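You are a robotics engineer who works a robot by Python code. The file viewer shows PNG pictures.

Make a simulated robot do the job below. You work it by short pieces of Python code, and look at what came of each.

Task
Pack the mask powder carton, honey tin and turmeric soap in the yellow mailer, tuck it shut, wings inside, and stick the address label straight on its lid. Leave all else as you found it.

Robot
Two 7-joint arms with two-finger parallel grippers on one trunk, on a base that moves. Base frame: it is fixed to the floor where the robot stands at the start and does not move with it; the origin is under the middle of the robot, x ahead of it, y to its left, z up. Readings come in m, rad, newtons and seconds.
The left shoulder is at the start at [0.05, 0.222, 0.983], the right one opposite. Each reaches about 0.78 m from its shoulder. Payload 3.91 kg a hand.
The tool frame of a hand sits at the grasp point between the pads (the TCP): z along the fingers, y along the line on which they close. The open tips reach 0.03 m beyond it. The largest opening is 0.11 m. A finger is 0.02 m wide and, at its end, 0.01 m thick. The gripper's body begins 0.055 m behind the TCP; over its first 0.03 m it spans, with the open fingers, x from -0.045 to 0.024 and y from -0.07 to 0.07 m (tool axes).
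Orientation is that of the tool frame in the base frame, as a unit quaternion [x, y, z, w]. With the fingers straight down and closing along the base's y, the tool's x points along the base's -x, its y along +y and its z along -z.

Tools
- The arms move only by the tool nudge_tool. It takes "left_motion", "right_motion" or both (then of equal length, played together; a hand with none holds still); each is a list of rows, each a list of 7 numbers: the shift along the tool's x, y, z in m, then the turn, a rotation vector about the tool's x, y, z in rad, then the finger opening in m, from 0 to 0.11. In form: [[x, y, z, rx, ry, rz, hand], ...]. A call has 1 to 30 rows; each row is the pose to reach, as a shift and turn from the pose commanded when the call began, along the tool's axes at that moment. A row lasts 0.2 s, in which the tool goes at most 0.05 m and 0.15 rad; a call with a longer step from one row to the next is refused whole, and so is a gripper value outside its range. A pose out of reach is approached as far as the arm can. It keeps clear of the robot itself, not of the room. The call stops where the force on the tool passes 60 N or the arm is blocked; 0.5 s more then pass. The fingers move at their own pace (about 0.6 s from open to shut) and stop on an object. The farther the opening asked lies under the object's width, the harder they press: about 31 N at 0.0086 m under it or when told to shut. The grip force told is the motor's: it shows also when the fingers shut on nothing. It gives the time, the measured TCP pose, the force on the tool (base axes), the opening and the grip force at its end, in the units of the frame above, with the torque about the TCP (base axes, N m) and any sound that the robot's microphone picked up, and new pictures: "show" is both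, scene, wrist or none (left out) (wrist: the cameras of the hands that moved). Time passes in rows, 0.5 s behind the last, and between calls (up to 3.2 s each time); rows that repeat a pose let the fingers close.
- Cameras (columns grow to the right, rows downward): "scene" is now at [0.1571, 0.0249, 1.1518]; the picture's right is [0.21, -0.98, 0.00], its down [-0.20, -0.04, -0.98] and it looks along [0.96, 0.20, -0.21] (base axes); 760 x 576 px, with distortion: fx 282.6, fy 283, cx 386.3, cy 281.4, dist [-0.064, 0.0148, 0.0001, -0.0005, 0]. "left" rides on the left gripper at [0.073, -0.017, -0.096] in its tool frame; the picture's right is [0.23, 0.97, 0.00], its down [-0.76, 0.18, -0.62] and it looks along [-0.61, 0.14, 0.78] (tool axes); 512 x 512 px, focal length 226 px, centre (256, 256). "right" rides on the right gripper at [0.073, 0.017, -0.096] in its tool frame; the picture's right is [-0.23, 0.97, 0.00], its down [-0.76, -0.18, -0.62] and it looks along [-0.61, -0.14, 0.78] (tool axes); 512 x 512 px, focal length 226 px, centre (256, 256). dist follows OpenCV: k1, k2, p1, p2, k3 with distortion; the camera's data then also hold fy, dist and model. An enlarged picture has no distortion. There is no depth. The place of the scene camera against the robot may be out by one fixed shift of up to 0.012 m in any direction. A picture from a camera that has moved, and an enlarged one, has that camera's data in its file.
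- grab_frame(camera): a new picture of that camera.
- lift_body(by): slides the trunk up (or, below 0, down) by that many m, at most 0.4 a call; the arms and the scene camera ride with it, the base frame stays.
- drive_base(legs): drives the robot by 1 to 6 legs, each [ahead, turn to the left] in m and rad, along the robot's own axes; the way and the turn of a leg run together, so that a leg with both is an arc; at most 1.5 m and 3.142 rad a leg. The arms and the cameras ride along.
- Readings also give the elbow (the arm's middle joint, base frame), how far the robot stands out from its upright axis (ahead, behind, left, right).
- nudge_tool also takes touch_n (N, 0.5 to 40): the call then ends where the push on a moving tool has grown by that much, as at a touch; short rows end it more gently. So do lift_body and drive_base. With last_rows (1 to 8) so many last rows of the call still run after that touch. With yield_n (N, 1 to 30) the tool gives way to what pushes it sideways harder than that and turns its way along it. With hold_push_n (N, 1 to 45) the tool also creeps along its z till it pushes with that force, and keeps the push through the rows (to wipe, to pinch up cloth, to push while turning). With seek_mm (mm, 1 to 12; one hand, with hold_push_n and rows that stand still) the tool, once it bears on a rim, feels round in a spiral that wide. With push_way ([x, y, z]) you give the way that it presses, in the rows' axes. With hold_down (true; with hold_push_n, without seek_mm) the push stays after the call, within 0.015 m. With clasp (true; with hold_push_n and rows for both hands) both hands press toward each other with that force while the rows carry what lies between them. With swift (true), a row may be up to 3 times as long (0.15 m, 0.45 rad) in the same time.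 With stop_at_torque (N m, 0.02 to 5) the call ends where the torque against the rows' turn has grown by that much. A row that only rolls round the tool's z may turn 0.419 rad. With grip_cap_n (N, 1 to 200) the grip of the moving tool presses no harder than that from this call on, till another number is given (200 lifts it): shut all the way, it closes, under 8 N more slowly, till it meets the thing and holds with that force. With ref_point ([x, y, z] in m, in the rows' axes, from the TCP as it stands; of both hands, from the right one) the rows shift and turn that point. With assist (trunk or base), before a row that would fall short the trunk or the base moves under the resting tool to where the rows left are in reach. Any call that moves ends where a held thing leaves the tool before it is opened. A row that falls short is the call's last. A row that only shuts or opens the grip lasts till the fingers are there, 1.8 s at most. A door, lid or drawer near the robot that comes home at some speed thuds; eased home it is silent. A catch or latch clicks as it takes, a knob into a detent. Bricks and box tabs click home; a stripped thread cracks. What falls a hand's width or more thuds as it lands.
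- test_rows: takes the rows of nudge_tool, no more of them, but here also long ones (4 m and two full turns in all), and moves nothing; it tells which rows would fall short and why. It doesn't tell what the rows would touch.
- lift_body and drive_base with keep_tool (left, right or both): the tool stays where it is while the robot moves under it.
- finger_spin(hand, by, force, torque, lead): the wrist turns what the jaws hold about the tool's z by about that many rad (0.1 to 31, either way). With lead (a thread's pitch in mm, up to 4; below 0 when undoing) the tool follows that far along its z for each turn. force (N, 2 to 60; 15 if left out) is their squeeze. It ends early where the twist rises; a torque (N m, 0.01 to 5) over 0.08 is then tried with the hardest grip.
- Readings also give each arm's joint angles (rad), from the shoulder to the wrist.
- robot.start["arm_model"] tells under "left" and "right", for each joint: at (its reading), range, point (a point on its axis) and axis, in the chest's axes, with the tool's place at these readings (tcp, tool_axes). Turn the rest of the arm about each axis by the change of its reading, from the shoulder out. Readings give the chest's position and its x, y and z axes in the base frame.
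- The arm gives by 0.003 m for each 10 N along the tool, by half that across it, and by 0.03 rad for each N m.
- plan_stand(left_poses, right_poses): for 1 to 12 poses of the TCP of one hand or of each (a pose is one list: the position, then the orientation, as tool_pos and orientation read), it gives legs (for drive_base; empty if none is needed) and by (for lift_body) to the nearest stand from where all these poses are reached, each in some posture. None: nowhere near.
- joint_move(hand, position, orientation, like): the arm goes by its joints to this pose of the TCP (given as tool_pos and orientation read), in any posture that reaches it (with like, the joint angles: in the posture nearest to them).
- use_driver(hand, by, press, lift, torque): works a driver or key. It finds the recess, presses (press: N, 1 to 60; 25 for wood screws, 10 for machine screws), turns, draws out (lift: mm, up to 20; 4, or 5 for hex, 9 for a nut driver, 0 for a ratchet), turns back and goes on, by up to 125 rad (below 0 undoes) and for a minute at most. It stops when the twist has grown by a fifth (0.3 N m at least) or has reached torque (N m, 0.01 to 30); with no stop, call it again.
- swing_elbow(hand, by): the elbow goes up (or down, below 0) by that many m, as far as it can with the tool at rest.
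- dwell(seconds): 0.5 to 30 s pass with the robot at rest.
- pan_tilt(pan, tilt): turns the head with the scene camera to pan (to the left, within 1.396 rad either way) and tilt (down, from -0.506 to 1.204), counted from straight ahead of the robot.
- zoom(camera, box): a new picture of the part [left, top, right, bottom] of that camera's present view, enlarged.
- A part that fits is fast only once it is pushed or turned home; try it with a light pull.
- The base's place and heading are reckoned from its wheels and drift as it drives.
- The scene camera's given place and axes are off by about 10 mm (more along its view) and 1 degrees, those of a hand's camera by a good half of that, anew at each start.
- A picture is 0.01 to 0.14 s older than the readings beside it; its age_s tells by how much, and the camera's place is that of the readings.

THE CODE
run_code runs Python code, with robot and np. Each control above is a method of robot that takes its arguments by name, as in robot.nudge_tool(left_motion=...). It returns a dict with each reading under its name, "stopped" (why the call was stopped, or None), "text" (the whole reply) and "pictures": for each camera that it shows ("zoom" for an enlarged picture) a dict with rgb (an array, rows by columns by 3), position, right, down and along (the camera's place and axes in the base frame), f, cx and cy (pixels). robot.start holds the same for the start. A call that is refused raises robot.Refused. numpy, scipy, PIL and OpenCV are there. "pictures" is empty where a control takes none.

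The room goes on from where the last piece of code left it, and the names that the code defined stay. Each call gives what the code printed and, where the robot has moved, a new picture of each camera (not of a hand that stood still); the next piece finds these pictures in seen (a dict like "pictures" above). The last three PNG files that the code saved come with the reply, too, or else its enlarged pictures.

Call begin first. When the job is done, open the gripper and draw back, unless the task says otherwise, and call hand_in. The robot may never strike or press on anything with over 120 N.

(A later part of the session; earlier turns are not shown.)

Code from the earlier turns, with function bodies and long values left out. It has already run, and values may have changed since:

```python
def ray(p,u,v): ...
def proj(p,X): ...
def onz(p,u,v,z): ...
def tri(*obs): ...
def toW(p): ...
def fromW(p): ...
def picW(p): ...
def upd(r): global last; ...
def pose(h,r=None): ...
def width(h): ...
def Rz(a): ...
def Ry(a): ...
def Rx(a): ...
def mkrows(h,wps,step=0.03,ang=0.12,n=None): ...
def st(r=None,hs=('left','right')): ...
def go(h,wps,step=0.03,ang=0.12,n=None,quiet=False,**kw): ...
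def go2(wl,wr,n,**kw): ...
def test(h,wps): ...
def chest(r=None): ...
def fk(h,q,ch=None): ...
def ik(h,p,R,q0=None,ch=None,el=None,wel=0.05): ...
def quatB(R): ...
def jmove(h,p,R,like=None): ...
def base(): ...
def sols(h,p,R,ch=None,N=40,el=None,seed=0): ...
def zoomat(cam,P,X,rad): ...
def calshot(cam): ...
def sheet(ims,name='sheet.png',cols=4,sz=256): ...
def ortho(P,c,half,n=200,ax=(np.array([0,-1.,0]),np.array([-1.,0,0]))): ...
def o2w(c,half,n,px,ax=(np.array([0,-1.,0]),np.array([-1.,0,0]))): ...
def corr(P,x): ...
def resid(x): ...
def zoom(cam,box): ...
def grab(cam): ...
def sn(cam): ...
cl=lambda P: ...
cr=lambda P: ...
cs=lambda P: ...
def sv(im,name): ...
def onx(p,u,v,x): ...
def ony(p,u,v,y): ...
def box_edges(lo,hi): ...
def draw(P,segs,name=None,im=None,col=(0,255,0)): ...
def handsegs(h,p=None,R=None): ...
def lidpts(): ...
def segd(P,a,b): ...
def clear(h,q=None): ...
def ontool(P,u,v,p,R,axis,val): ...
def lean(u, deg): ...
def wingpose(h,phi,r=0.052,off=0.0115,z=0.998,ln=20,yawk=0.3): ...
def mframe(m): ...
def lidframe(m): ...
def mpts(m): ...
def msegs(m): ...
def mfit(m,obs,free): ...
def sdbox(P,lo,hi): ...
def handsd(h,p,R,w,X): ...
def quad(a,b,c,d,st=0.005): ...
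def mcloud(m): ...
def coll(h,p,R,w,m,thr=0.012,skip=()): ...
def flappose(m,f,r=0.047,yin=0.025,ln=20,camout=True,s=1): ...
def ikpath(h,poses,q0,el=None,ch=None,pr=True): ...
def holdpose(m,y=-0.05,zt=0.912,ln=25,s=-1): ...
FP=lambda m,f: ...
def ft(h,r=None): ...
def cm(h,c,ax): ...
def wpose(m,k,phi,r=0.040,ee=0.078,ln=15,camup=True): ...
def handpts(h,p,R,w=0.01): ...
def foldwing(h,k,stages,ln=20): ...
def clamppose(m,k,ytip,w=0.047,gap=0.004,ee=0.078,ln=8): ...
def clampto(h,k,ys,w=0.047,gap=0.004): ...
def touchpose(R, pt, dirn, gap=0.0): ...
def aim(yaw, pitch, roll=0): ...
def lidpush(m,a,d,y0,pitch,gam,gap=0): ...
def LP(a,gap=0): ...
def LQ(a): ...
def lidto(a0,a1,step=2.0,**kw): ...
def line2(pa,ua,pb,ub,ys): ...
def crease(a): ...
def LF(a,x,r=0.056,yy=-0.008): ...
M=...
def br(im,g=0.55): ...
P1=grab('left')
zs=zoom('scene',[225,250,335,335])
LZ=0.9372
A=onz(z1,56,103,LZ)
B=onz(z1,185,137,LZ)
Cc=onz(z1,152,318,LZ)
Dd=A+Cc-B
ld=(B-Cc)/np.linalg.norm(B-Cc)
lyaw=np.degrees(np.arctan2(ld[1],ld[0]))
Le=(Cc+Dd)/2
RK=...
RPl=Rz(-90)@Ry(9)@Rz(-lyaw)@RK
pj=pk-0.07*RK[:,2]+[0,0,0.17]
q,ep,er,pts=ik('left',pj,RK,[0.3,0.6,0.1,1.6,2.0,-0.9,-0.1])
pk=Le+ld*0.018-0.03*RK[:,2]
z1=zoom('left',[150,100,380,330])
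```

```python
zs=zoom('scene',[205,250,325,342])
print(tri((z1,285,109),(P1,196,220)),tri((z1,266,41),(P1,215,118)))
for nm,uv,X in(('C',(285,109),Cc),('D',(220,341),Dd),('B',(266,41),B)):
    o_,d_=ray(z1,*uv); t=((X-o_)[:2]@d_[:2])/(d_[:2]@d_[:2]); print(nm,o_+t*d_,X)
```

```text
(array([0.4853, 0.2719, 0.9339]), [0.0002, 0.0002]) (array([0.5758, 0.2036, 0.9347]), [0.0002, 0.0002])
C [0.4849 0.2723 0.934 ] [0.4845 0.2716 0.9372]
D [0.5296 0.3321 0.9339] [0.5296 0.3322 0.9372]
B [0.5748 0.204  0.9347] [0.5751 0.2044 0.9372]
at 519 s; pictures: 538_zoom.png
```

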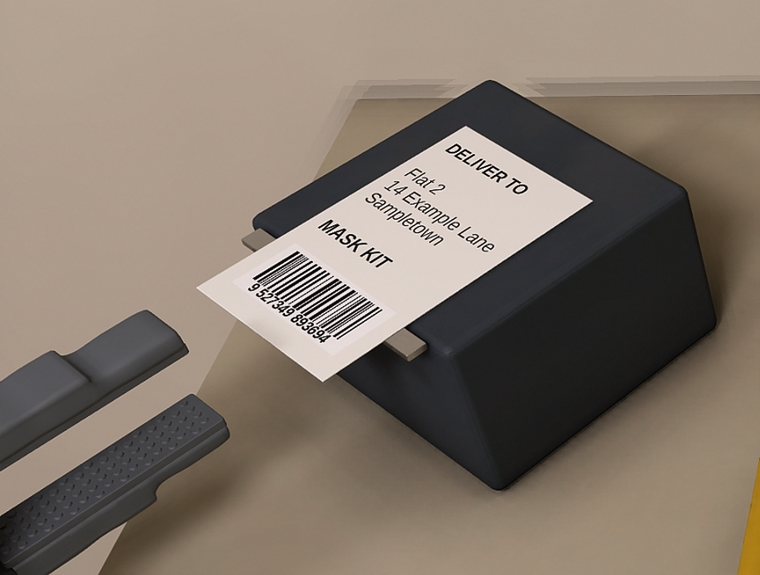

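```python
LZ=0.9342
A=onz(P1,141,98,LZ); B=np.array([0.5758,0.2036,LZ]); Cc=np.array([0.4853,0.2719,LZ]); print(A)
ld=(B-Cc)/np.linalg.norm(B-Cc); lyaw=np.degrees(np.arctan2(ld[1],ld[0])); lw=np.array([-ld[1],ld[0],0]); print(lyaw,(A-B)@lw,(A-B)@ld)
Le=Cc+lw*0.038; RK=aim(lyaw,0,90)
pk=Le+ld*0.018-0.03*RK[:,2]
r=go('left',[(pk-0.02*RK[:,2],RK,0.02)],step=0.005,quiet=True)
r=go('left',[(pk,RK,0.02)],step=0.003,touch_n=3)
r=go('left',[(pk,RK,0.008)],n=[3])
sv(zoom('left',[180,120,340,280])['rgb'],'a.png')
r=go('left',[(pk,RK,0.0)],n=[6],grip_cap_n=24)
sv(zoom('left',[180,120,340,280])['rgb'],'b.png')
zs=zoom('scene',[205,250,325,342]); sv(zs['rgb'],'c.png')
```

```text
[0.6229 0.2655 0.9342]
-37.04171372135263 0.07781125165865029 0.0002665144731625182
left p [0.499  0.3105 0.9315] z [ 0.798 -0.603  0.002] y [ 0.001 -0.003 -1.   ] w 0.0197 gf 0.1 F [-0.6  0.8  0.8] q [0.178, 0.588, -0.096, 1.251, 2.327, -0.757, -0.206] el [0.064 0.386 0.989]
  >> left joints allow a turn about the tool's z of: [2.967, -3.491]
left p [0.4987 0.3094 0.9352] z [ 0.797 -0.604 -0.003] y [ 0.     0.004 -1.   ] w 0.0075 gf 0.1 F [-0.4  0.8 -0.2] q [0.176, 0.595, -0.099, 1.265, 2.32, -0.745, -0.195] el [0.068 0.388 0.99 ]
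  >> left joints allow a turn about the tool's z of: [2.967, -3.491]
left p [0.4982 0.3091 0.935 ] z [ 0.797 -0.604  0.   ] y [-0.001 -0.002 -1.   ] w 0.0 gf 5.9 F [-0.9  0.   3.6] q [0.175, 0.593, -0.098, 1.265, 2.32, -0.745, -0.192] el [0.067 0.387 0.991]
  >> left joints allow a turn about the tool's z of: [2.967, -3.491]
at 529 s; pictures: scene, left, a.png, b.png, c.png
```

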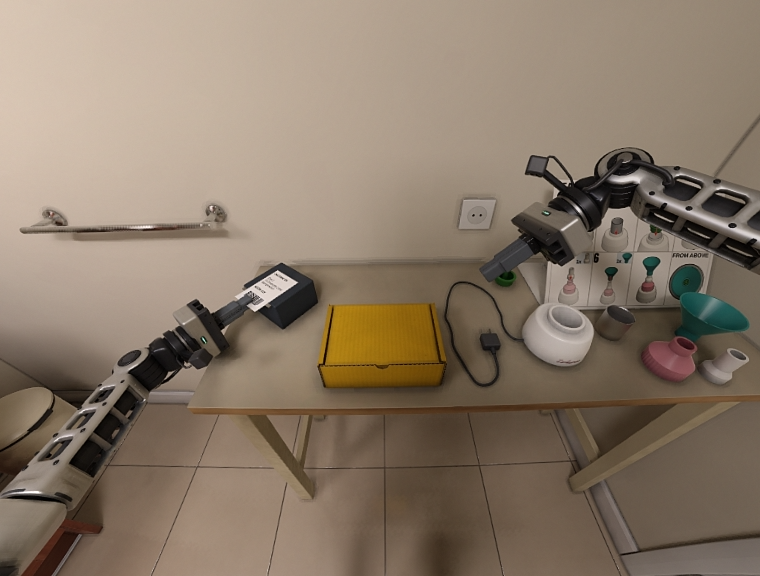

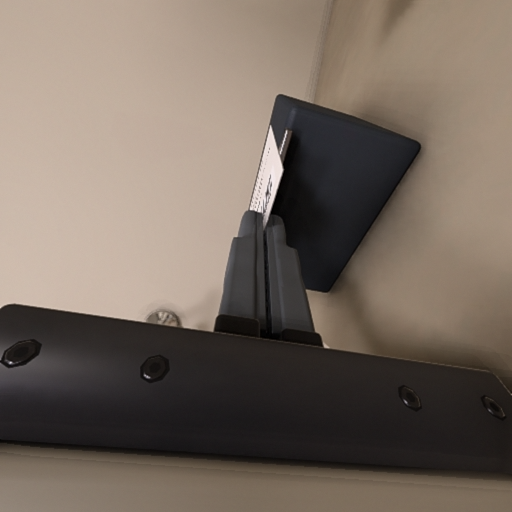

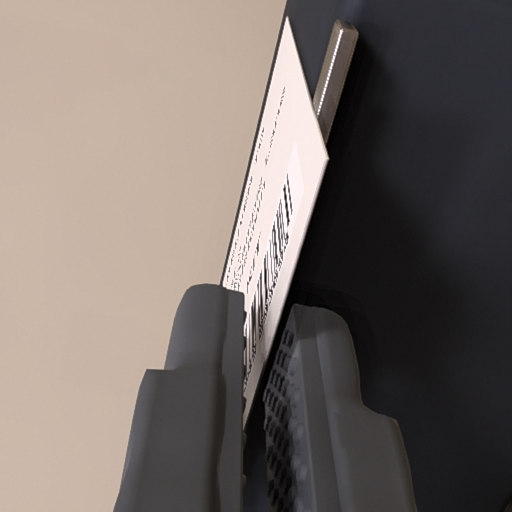

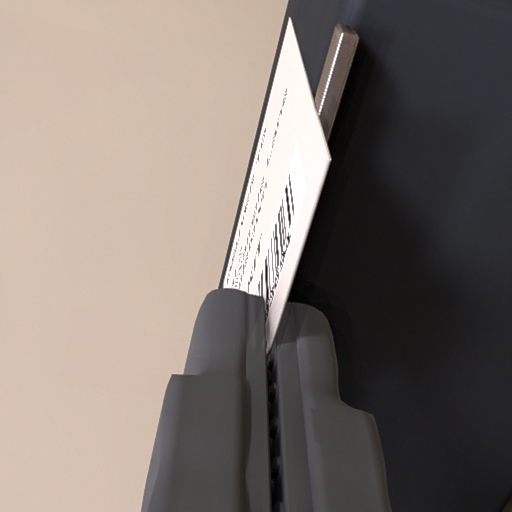

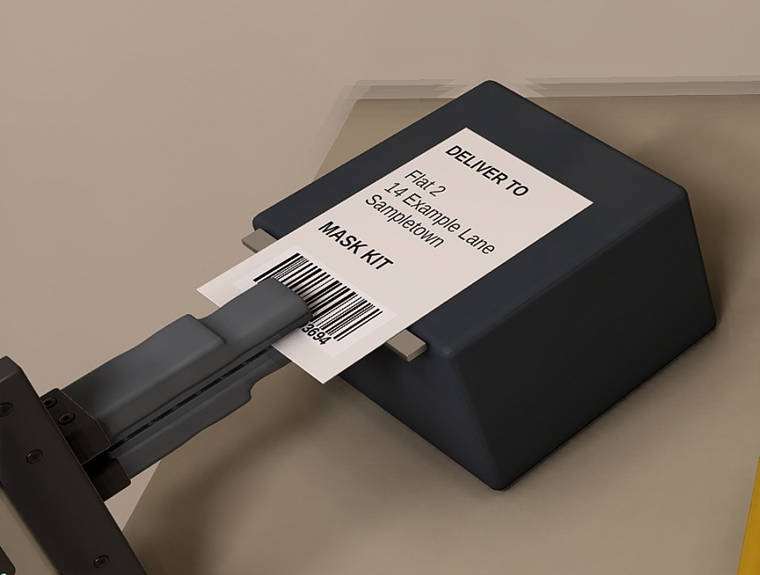

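```python
p,R=pose('left')
r=go('left',[(p+[0,0,0.0005],R,0.0)],n=[6],grip_cap_n=200)
p,R=pose('left')
r=go('left',[(p+[0,0,0.004]-0.003*R[:,2],R)],step=0.0005,touch_n=12)
sv(zoom('left',[180,120,340,280])['rgb'],'b.png')
zs=zoom('scene',[205,250,325,342]); sv(zs['rgb'],'c.png')
```

```text
left p [0.4982 0.3091 0.935 ] z [ 0.797 -0.604  0.   ] y [-0.001 -0.002 -1.   ] w 0.0 gf 5.7 F [-0.2  0.3  3.2] q [0.175, 0.593, -0.098, 1.265, 2.32, -0.745, -0.192] el [0.067 0.387 0.991]
  >> left joints allow a turn about the tool's z of: [2.967, -3.491]
left p [0.4964 0.3108 0.9396] z [ 0.798 -0.603 -0.006] y [-0.006  0.001 -1.   ] w 0.0 gf 5.6 F [ 1.2 -0.4  0.5] q [0.164, 0.606, -0.094, 1.288, 2.318, -0.738, -0.175] el [0.063 0.39  0.989]
  >> left joints allow a turn about the tool's z of: [2.967, -3.491]
at 533 s; pictures: scene, left, b.png, c.png
```

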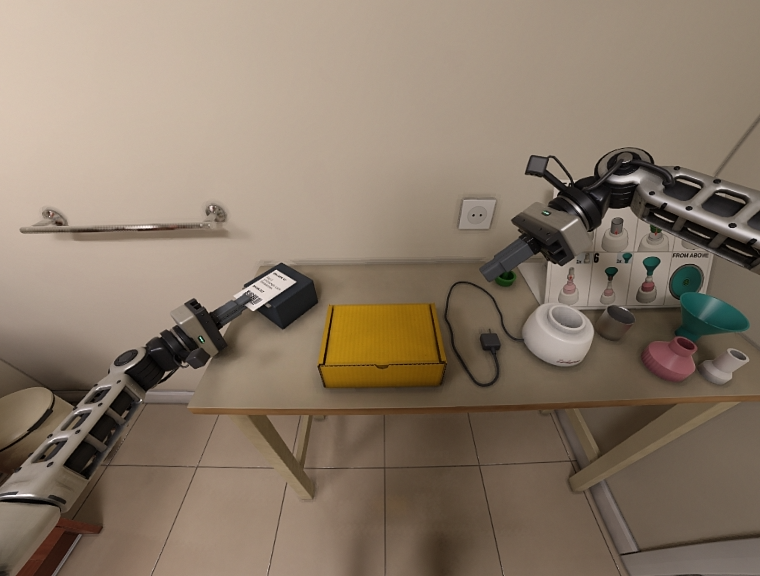

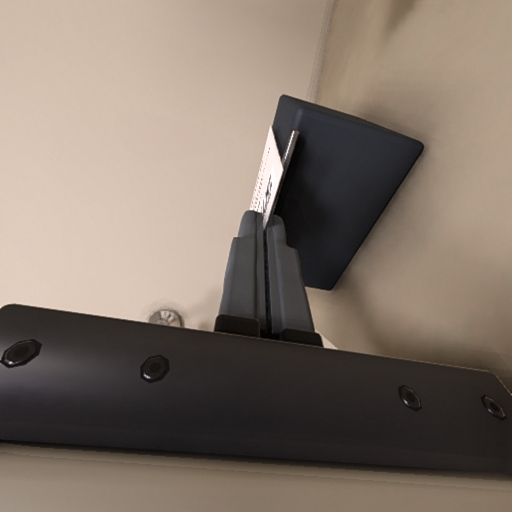

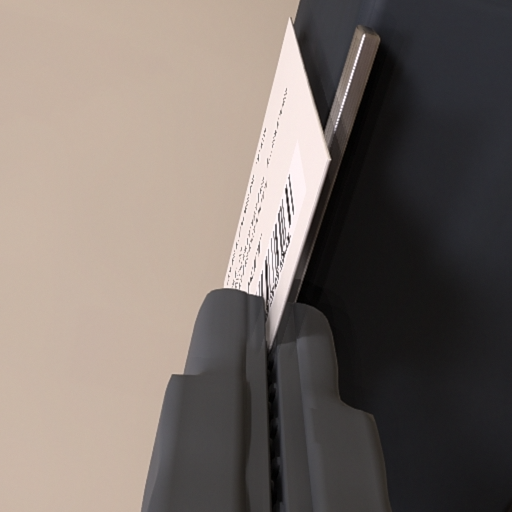

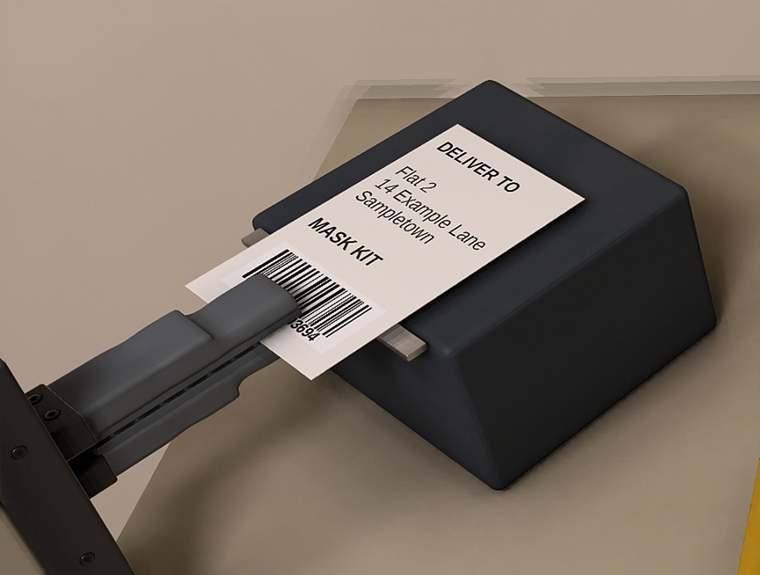

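```python
p,R=pose('left')
r=go('left',[(p+[0,0,0.02]-0.005*R[:,2],R)],step=0.002,touch_n=6)
r=go('left',[(p+[0,0,0.07]-0.02*R[:,2],R)],step=0.005)
za=zoom('left',[180,120,340,280]); sv(za['rgb'],'a.png')
RLv=aim(-90,0,90)
if not r['stopped']:
    r=go('left',[((0.435,0.11,1.0),RLv)],step=0.008,ang=0.04)
    zb=zoom('left',[180,120,340,280]); sv(zb['rgb'],'b.png')
    zs=zoom('scene',[290,270,470,405]); sv(zs['rgb'],'c.png')
```

```text
left p [0.4909 0.3134 0.9603] z [ 0.798 -0.603 -0.006] y [-0.006  0.001 -1.   ] w 0.0 gf 5.6 F [0.3 0.1 0.2] q [0.136, 0.651, -0.087, 1.374, 2.311, -0.7, -0.108] el [0.053 0.399 0.998]
  >> left joints allow a turn about the tool's z of: [2.967, -3.316]
left p [0.4809 0.3243 1.0093] z [ 0.799 -0.602 -0.005] y [-0.005  0.002 -1.   ] w 0.0 gf 5.2 F [ 0.  -0.8 -0.4] q [0.087, 0.784, -0.072, 1.536, 2.335, -0.62, 0.026] el [0.042 0.431 1.02 ]
  >> left joints allow a turn about the tool's z of: [3.142, -3.316]
left p [0.4355 0.1099 1.0004] z [ 0.001 -1.     0.005] y [-0.004 -0.005 -1.   ] w 0.0 gf 5.4 F [-0.2 -0.7 -0.6] q [0.543, 0.525, -0.524, 1.267, 2.257, -1.304, 0.003] el [0.153 0.363 1.014]
  >> left joints allow a turn about the tool's z of: [3.142, -3.316]
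at 544 s; pictures: scene, left, a.png, b.png, c.png
```

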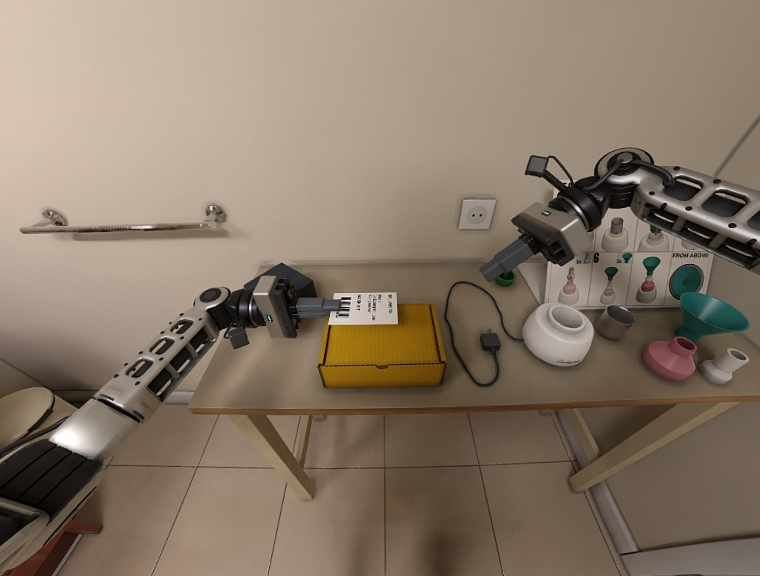

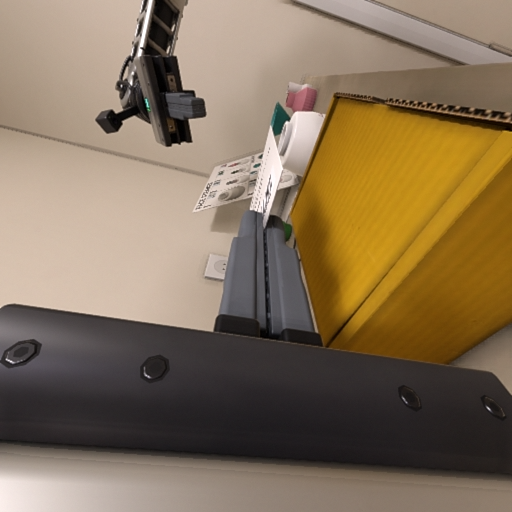

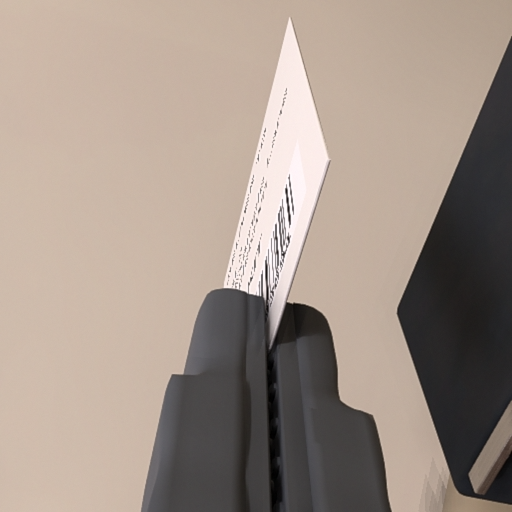

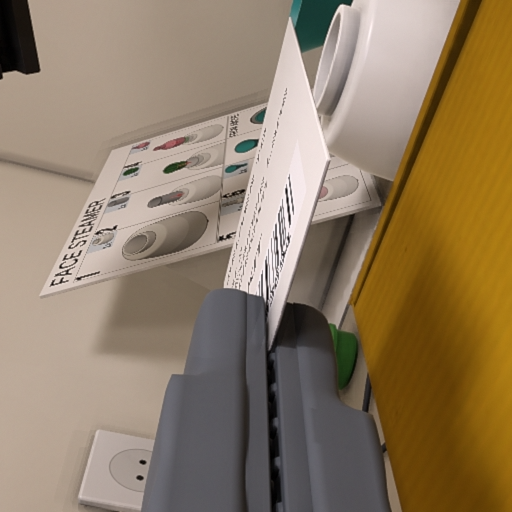

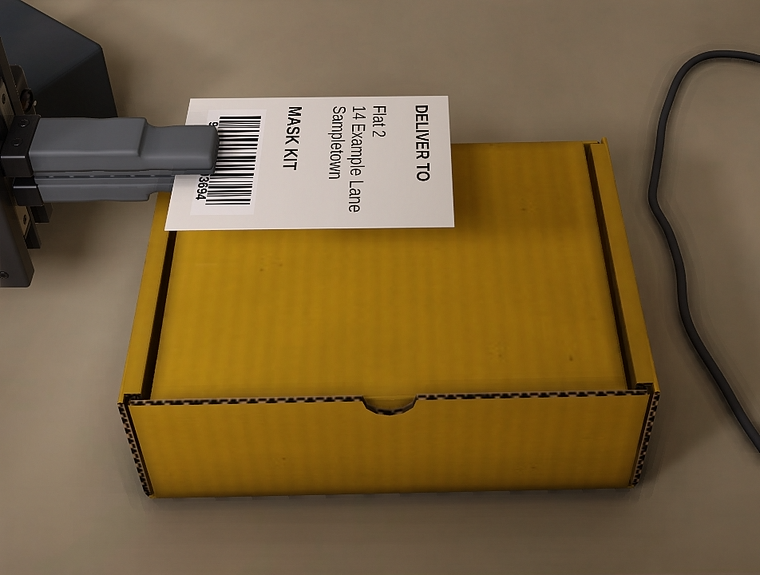

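```python
p,R=pose('left')
zl_=p[2]
LC=np.array([onz(zs,*uv,zl_) for uv in((190,98),(449,96),(454,227),(164,230))]); print(LC)
ang=lambda a,b:np.degrees(np.arctan2(-(b-a)[0],(b-a)[1]))
print('label yaw',ang(LC[1],LC[0]),ang(LC[2],LC[3]),'short',np.degrees(np.arctan2(*(LC[0]-LC[3])[[1,0]])),np.degrees(np.arctan2(*(LC[1]-LC[2])[[1,0]])))
BC=np.array([onz(zs,*uv,0.937) for uv in((131,406),(646,394),(455,143),(598,141),(586,146),(628,386),(178,232),(150,398))]); print(BC)
print('box yaw',ang(BC[1],BC[0]),ang(BC[3],BC[2]),np.degrees(np.arctan2(*(BC[4]-BC[5])[[1,0]])),np.degrees(np.arctan2(*(BC[6]-BC[7])[[1,0]])))
RV=aim(90,90)
test('right',[((0.435,-0.07,1.03),RV),((0.435,-0.04,0.96),RV)])
r=go('right',[((0.435,-0.09,1.06),RV),((0.435,-0.07,0.98),RV)],step=0.02)
r=go('right',[((0.435,-0.07,0.96),RV)],step=0.001,touch_n=4)
zlid=pose('right')[0][2]
r=go('right',[((0.435,-0.09,1.01),RV)],step=0.01)
```

```text
[[ 0.4721  0.0963  1.0004]
 [ 0.4721 -0.018   1.0004]
 [ 0.3966 -0.0172  1.0004]
 [ 0.3963  0.0965  1.0004]]
label yaw -0.007259664704149511 0.15092218428105095 short -0.16044418179031292 -0.5718848828830091
[[ 0.3586  0.1129  0.937 ]
 [ 0.362  -0.0953  0.937 ]
 [ 0.5059 -0.0235  0.937 ]
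 [ 0.5065 -0.0949  0.937 ]
 [ 0.503  -0.0885  0.937 ]
 [ 0.3658 -0.0885  0.937 ]
 [ 0.4496  0.1067  0.937 ]
 [ 0.3622  0.1058  0.937 ]]
box yaw 0.9329127208689008 0.48192941331891825 0.013128373548891646 0.5532881656571739
every row is in reach
right p [ 0.4346 -0.0712  0.9792] z [-0.004 -0.005 -1.   ] y [ 1.    -0.003 -0.004] w 0.0002 gf 0.0 F [-0.4 -0.1 -0.6] q [1.55, 0.372, -1.745, 1.463, -1.571, 1.395, -0.478] el [ 0.287 -0.311  1.22 ]
  >> right joints allow a turn about the tool's z of: [3.491, -2.443]
STOPPED: stopped in row 18 (right hand): the force on the tool changed by as much as was asked; the commanded pose now lies on the row's line, as far along as the tool got
right p [ 0.4352 -0.0701  0.9653] z [-0.002 -0.004 -1.   ] y [ 1.    -0.001 -0.002] w 0.0002 gf 0.0 F [ 0.6 -0.   0.7] q [1.527, 0.361, -1.754, 1.447, -1.587, 1.374, -0.48] el [ 0.287 -0.31   1.213]
  >> right joints allow a turn about the tool's z of: [3.491, -2.443] | stopped in row 18 (right hand): the force on the tool changed by as much as was asked; the commanded pose now lies on the row's line, as far along as the tool got
right p [ 0.4338 -0.0894  1.0098] z [ 0.008  0.006 -1.   ] y [ 1.    -0.003  0.008] w 0.0002 gf 0.1 F [-0.1 -0.5  0.6] q [1.6, 0.443, -1.712, 1.524, -1.541, 1.436, -0.496] el [ 0.277 -0.332  1.234]
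  >> right joints allow a turn about the tool's z of: [3.491, -2.443]
at 553 s; pictures: scene, right
```

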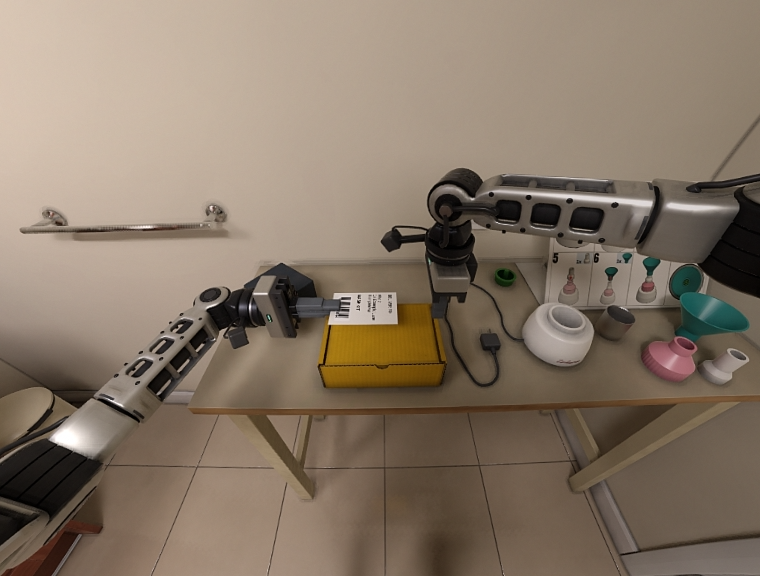

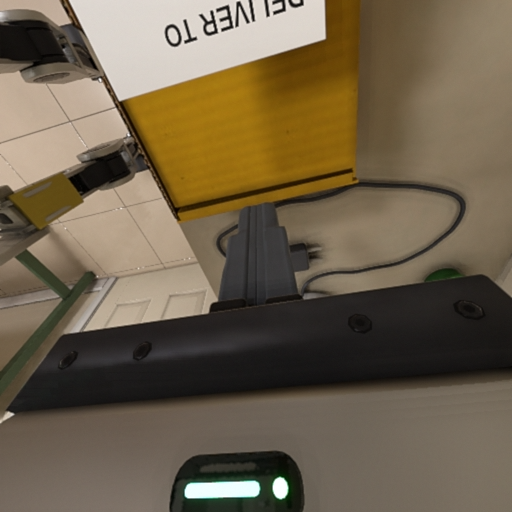

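```python
RT=Rz(0.6)@Ry(-1.0)@aim(-90,9,90)
far=np.array([0.0012,0,0.1275])
def LBL(h): return np.array([0.434,-0.042,0.935+h])-RT@far,RT
print(LBL(0)[0],coll('left',*LBL(0),0,dict(M,lid=-1,flap=90)))
r=go('left',[LBL(0.02)],step=0.006,ang=0.03)
r=go('left',[LBL(0.005)],step=0.002,touch_n=3)
zs=zoom('scene',[290,270,470,405]); sv(zs['rgb'],'c.png')
zb=zoom('left',[180,100,380,300]); sv(zb['rgb'],'b.png')
```

```text
[0.4335 0.0839 0.955 ] {'box-fing': 0.006, 'lid-fing': 0.004, 'wL-fing': 0.006}
left p [0.4338 0.0831 0.9737] z [ 0.015 -0.987 -0.158] y [ 0.011  0.158 -0.987] w 0.0 gf 5.4 F [-0.3  1.  -1.1] q [0.559, 0.525, -0.606, 1.326, 2.107, -1.196, 0.061] el [0.156 0.36  1.015]
  >> left joints allow a turn about the tool's z of: [3.142, -3.316]
left p [0.4339 0.0849 0.9612] z [ 0.011 -0.988 -0.156] y [ 0.018  0.156 -0.988] w 0.0 gf 5.3 F [-0.6 -0.8  0.6] q [0.552, 0.51, -0.604, 1.283, 2.107, -1.216, 0.012] el [0.156 0.358 1.014]
  >> left joints allow a turn about the tool's z of: [2.967, -3.316]
at 556 s; pictures: scene, left, c.png, b.png
```

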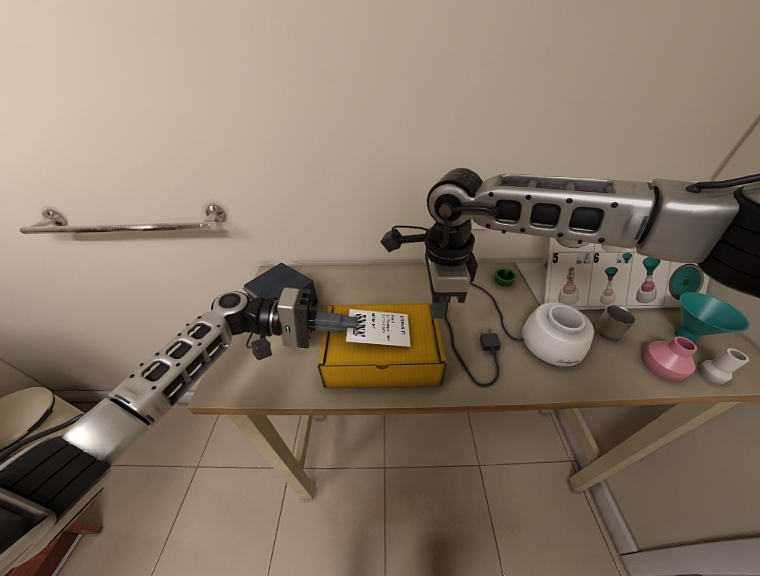

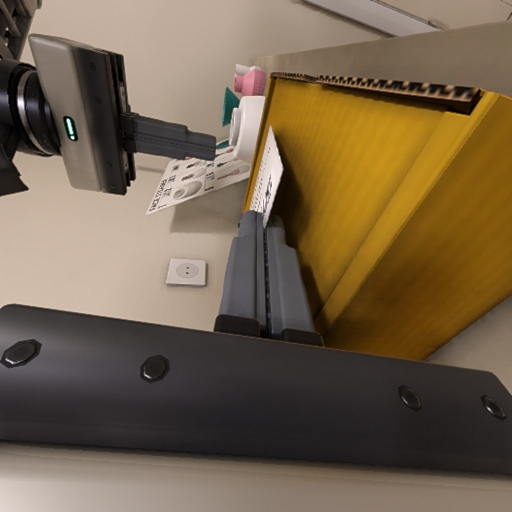

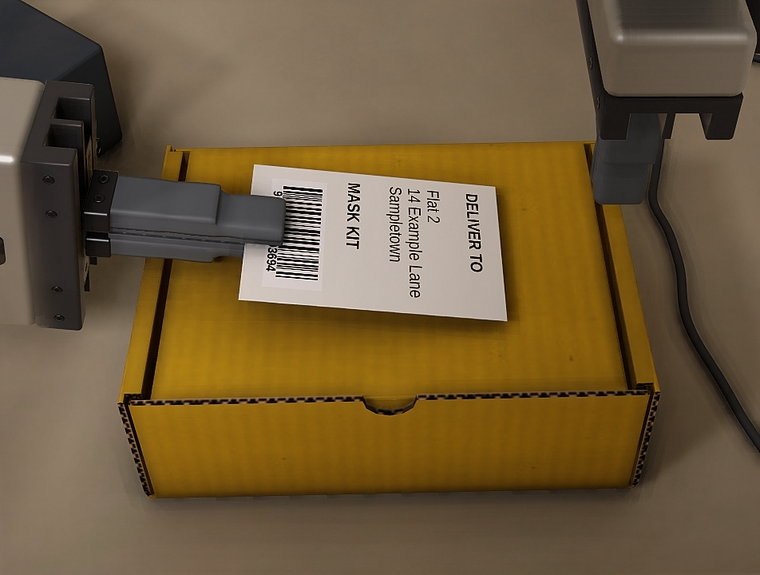

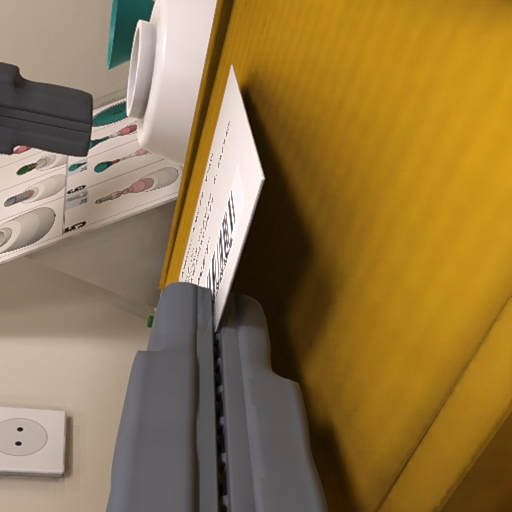

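```python
r=go('left',[LBL(0.0)],step=0.001,touch_n=2.5)
zb=zoom('left',[180,100,380,300]); sv(zb['rgb'],'a.png')
r=go('right',[((0.434,-0.037,0.995),RV),((0.434,-0.037,0.975),RV)],step=0.008)
r=go('right',[((0.434,-0.037,0.963),RV)],step=0.0005,touch_n=3)
zs=zoom('scene',[290,270,470,405]); sv(zs['rgb'],'c.png')
zb=zoom('left',[180,100,380,300]); sv(zb['rgb'],'b.png')
st()
```

```text
left p [0.4324 0.0836 0.9554] z [ 0.011 -0.988 -0.156] y [ 0.018  0.156 -0.988] w 0.0 gf 5.6 F [-1.3  0.3  1.1] q [0.546, 0.501, -0.604, 1.267, 2.105, -1.218, -0.005] el [0.155 0.357 1.013]
  >> left joints allow a turn about the tool's z of: [2.967, -3.316]
right p [ 0.4346 -0.037   0.976 ] z [-0.001 -0.003 -1.   ] y [ 1.     0.004 -0.001] w 0.0002 gf 0.0 F [ 1.  -0.1 -0.6] q [1.532, 0.274, -1.733, 1.393, -1.576, 1.398, -0.456] el [ 0.294 -0.284  1.215]
  >> right joints allow a turn about the tool's z of: [3.491, -2.443]
STOPPED: stopped in row 19 (right hand): the force on the tool changed by as much as was asked; the commanded pose now lies on the row's line, as far along as the tool got
right p [ 0.4342 -0.0378  0.9684] z [-0.002 -0.001 -1.   ] y [ 1.     0.004 -0.002] w 0.0002 gf 0.5 F [-0.3  0.1  0.2] q [1.52, 0.271, -1.738, 1.388, -1.585, 1.388, -0.456] el [ 0.295 -0.282  1.213]
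  >> right joints allow a turn about the tool's z of: [3.491, -2.443] | stopped in row 19 (right hand): the force on the tool changed by as much as was asked; the commanded pose now lies on the row's line, as far along as the tool got
STOPPED: stopped in row 19 (right hand): the force on the tool changed by as much as was asked; the commanded pose now lies on the row's line, as far along as the tool got
left p [0.4321 0.0836 0.9551] z [ 0.011 -0.988 -0.156] y [ 0.018  0.156 -0.988] w 0.0 gf 5.3 F [0.4 0.4 0.5] q [0.545, 0.501, -0.604, 1.267, 2.105, -1.218, -0.007] el [0.154 0.353 1.014]
right p [ 0.4342 -0.0378  0.9684] z [-0.002 -0.001 -1.   ] y [ 1.     0.004 -0.002] w 0.0002 gf 0.5 F [-0.3  0.1  0.2] q [1.52, 0.271, -1.738, 1.388, -1.585, 1.388, -0.456] el [ 0.295 -0.282  1.213]
  >> right joints allow a turn about the tool's z of: [3.491, -2.443] | stopped in row 19 (right hand): the force on the tool changed by as much as was asked; the commanded pose now lies on the row's line, as far along as the tool got
at 564 s; pictures: scene, right, left, a.png, c.png, b.png
```

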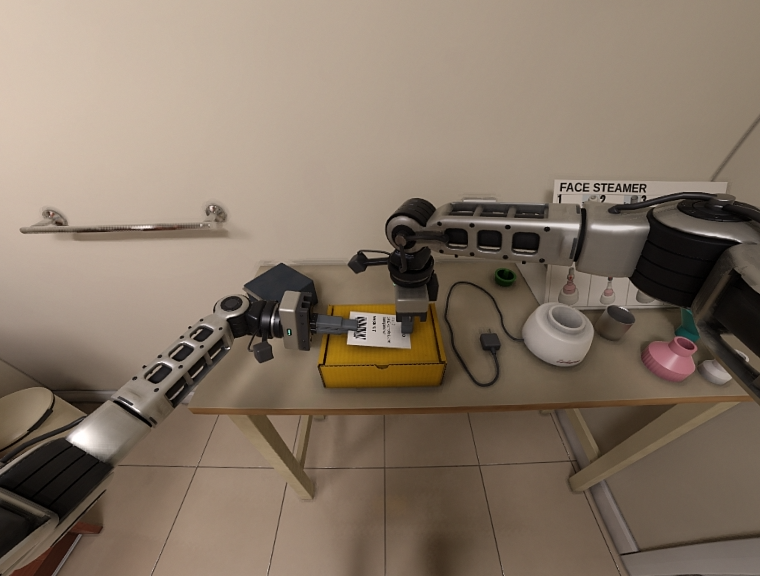

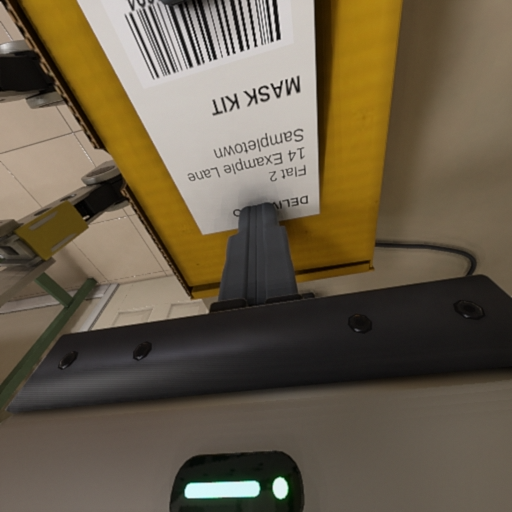

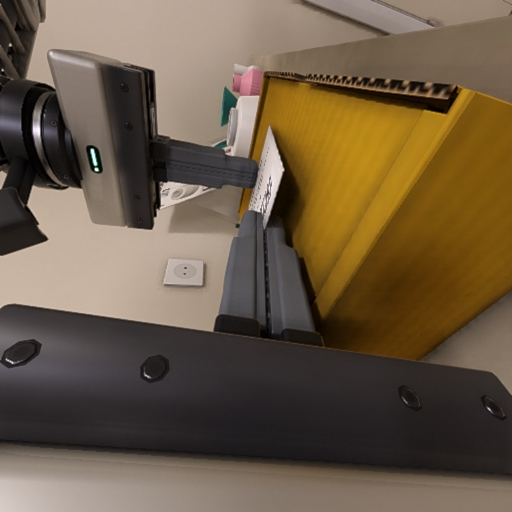

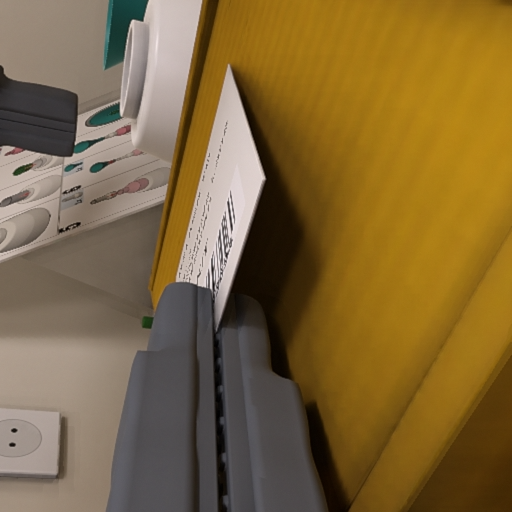

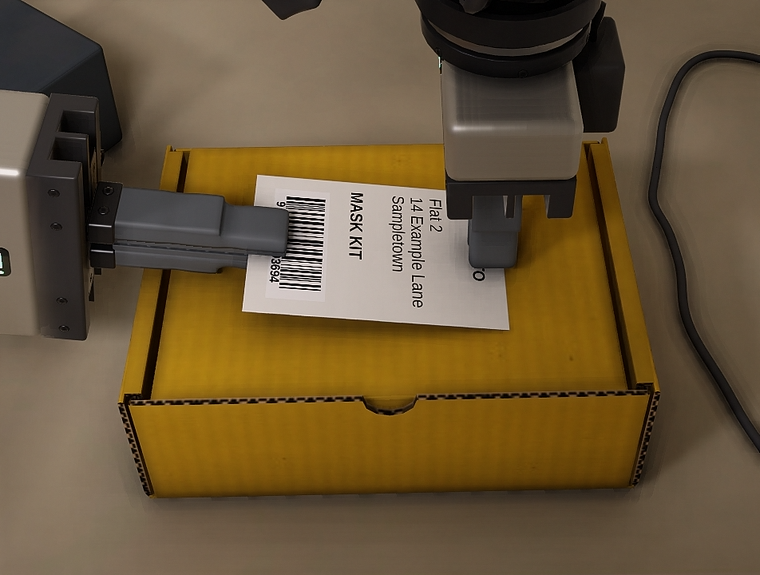

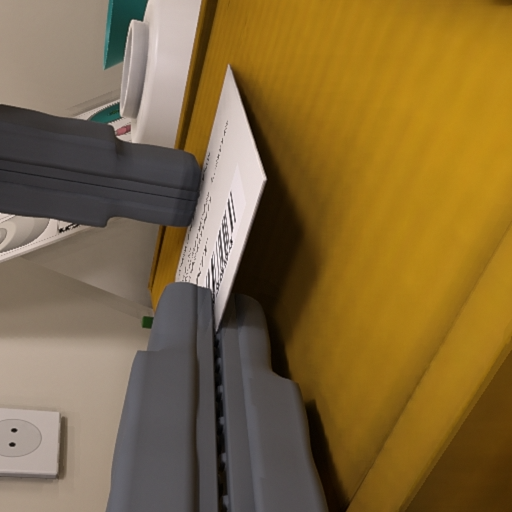

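```python
p,R=pose('right')
r=go('right',[(p,R)],n=[6],hold_push_n=3,hold_down=True)
p,R=pose('left')
r=go('left',[(p-0.0012*R[:,1],R,0.007)],n=[4]); print(ft('right'))
zb=zoom('left',[180,100,380,300]); sv(zb['rgb'],'a.png')
r=go('left',[(p-0.0012*R[:,1]-0.026*R[:,2],R,0.007)],step=0.0015); st()
zs=zoom('scene',[290,270,470,405]); sv(zs['rgb'],'c.png')
zb=zoom('left',[180,100,380,300]); sv(zb['rgb'],'b.png')
```

```text
right p [ 0.4342 -0.0378  0.9681] z [ 0.001 -0.002 -1.   ] y [1.    0.004 0.001] w 0.0002 gf 0.0 F [-0.  -0.6  1.8] q [1.52, 0.271, -1.738, 1.388, -1.587, 1.386, -0.456] el [ 0.295 -0.282  1.213]
  >> right joints allow a turn about the tool's z of: [3.491, -2.443]
left p [0.4318 0.0847 0.9547] z [ 0.011 -0.988 -0.155] y [ 0.021  0.155 -0.988] w 0.0065 gf 0.2 F [-0.1 -0.5  0.4] q [0.545, 0.503, -0.604, 1.272, 2.103, -1.216, -0.003] el [0.154 0.353 1.014]
  >> left joints allow a turn about the tool's z of: [2.967, -3.316]
(array([ 0.1, -0.7,  2.3]), array([ 0.03, -0.07, -0.02]))
left p [0.4324 0.1085 0.9621] z [ 0.011 -0.988 -0.155] y [ 0.021  0.155 -0.988] w 0.0065 gf 0.1 F [ 0.4 -0.9  0. ] q [0.539, 0.545, -0.572, 1.272, 2.129, -1.262, -0.009] el [0.152 0.368 1.018]
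  >> left joints allow a turn about the tool's z of: [2.967, -3.316]
left p [0.4324 0.1085 0.9621] z [ 0.011 -0.988 -0.155] y [ 0.021  0.155 -0.988] w 0.0065 gf 0.1 F [ 0.4 -0.9  0. ] q [0.539, 0.545, -0.572, 1.272, 2.129, -1.262, -0.009] el [0.152 0.368 1.018]
right p [ 0.434  -0.0376  0.9662] z [ 0.001 -0.002 -1.   ] y [1.    0.004 0.001] w 0.0002 gf 0.1 F [ 0.1 -0.6  2.7] q [1.517, 0.271, -1.74, 1.388, -1.59, 1.382, -0.456] el [ 0.294 -0.28   1.211]
  >> left joints allow a turn about the tool's z of: [2.967, -3.316]
at 571 s; pictures: scene, left, a.png, c.png, b.png
```

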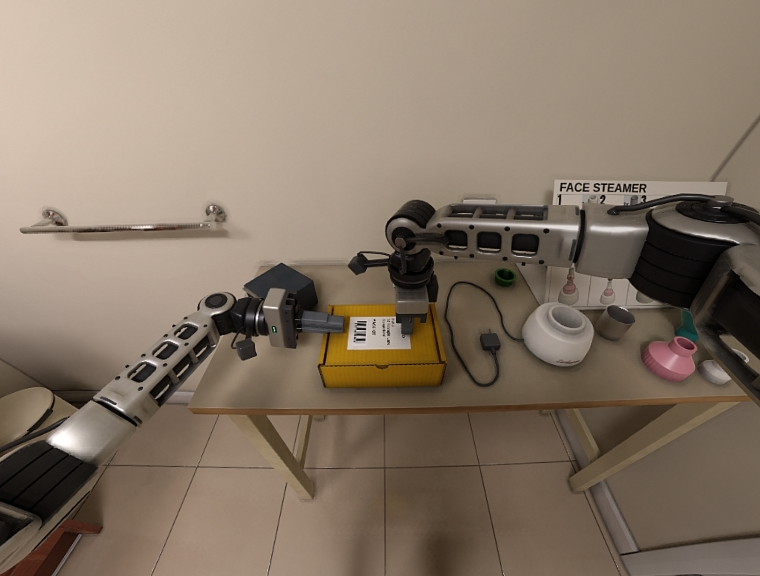

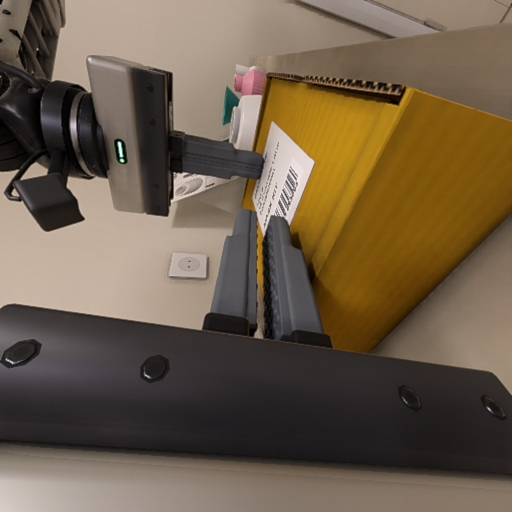

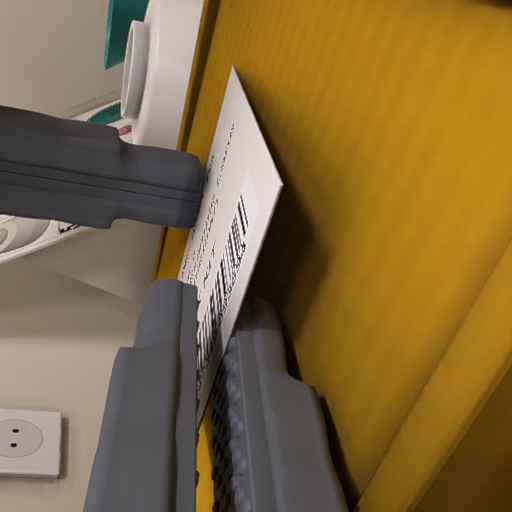

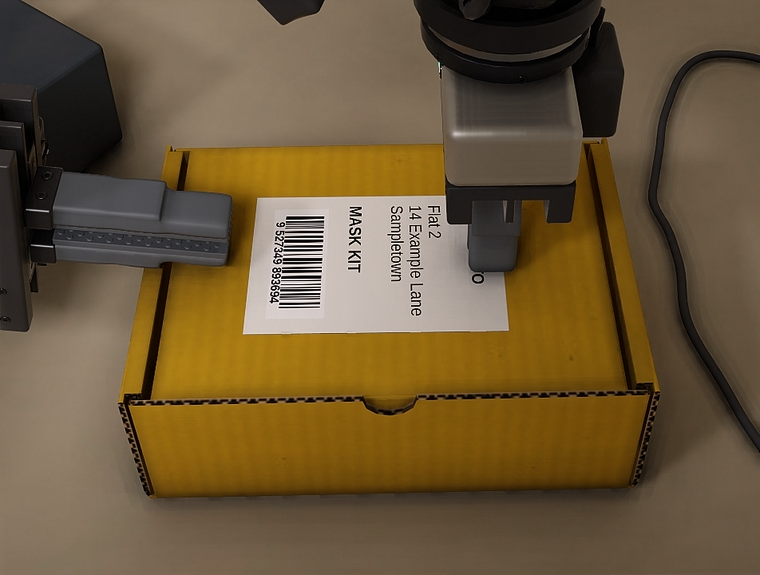

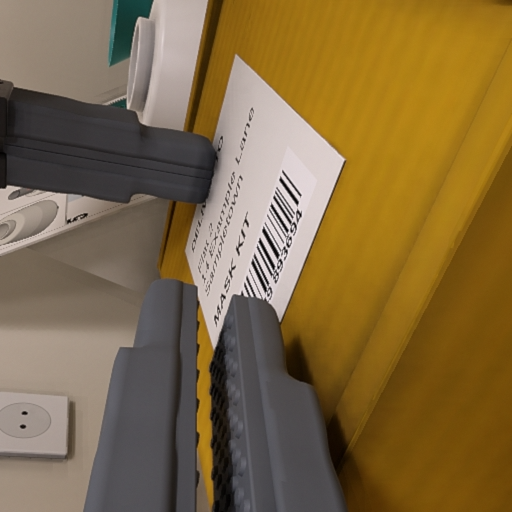

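```python
p,R=pose('left')
r=go('left',[(p+[0,0.02,0.02],R),((0.42,0.17,1.08),R)],step=0.015,quiet=True)
p,R=pose('right')
r=go('right',[(p,R)],n=[10],hold_push_n=8)
for xy in((0.433,0.014),(0.433,0.055),(0.452,0.056),(0.413,0.056),(0.413,-0.027),(0.453,-0.027)):
    p,R=pose('right')
    r=go('right',[((p[0],p[1],0.976),RV),((*xy,0.976),RV),((*xy,0.969),RV)],step=0.008,quiet=True)
    r=go('right',[((*xy,0.962),RV)],step=0.001,touch_n=3,quiet=True) if False else upd(robot.nudge_tool(right_motion=mkrows('right',[((*xy,0.962),RV)],step=0.001),touch_n=3))
    p,R=pose('right')
    r=go('right',[(p,R)],n=[10],hold_push_n=8,quiet=True); print(xy,pose('right')[0],ft('right')[0],[l for l in r['text'].split('\n') if 'sound' in l or 'heard' in l])
p,R=pose('right')
r=go('right',[((p[0],p[1],0.98),RV),((0.43,-0.09,1.06),RV)],step=0.008)
zs=zoom('scene',[290,270,470,405]); sv(zs['rgb'],'c.png')
```

```text
right p [ 0.4339 -0.0376  0.966 ] z [ 0.001 -0.002 -1.   ] y [1.    0.007 0.001] w 0.0002 gf 0.2 F [-1.  -2.8  7.7] q [1.517, 0.271, -1.74, 1.386, -1.59, 1.382, -0.456] el [ 0.294 -0.282  1.208]
  >> right joints allow a turn about the tool's z of: [3.491, -2.443]
(0.433, 0.014) [0.4324 0.0138 0.9661] [-2.5  0.3  8.9] []
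(0.433, 0.055) [0.4354 0.0555 0.966 ] [-0.1 -0.7  8.3] []
(0.452, 0.056) [0.4507 0.0545 0.9671] [-1.  -1.1  8.7] []
(0.413, 0.056) [0.4158 0.055  0.9654] [-0.9 -0.5  7.7] []
(0.413, -0.027) [ 0.413  -0.0259  0.9647] [-1.8 -2.   7.7] []
(0.453, -0.027) [ 0.4525 -0.028   0.9663] [-0.6 -1.3  7.6] []
right p [ 0.4303 -0.089   1.0577] z [ 0.    -0.007 -1.   ] y [ 1.    -0.001  0.   ] w 0.0002 gf 0.0 F [ 0.3 -0.   0. ] q [1.662, 0.447, -1.642, 1.538, -1.492, 1.548, -0.483] el [ 0.28  -0.332  1.252]
  >> right joints allow a turn about the tool's z of: [3.491, -2.443]
at 612 s; pictures: scene, right, left, c.png
```

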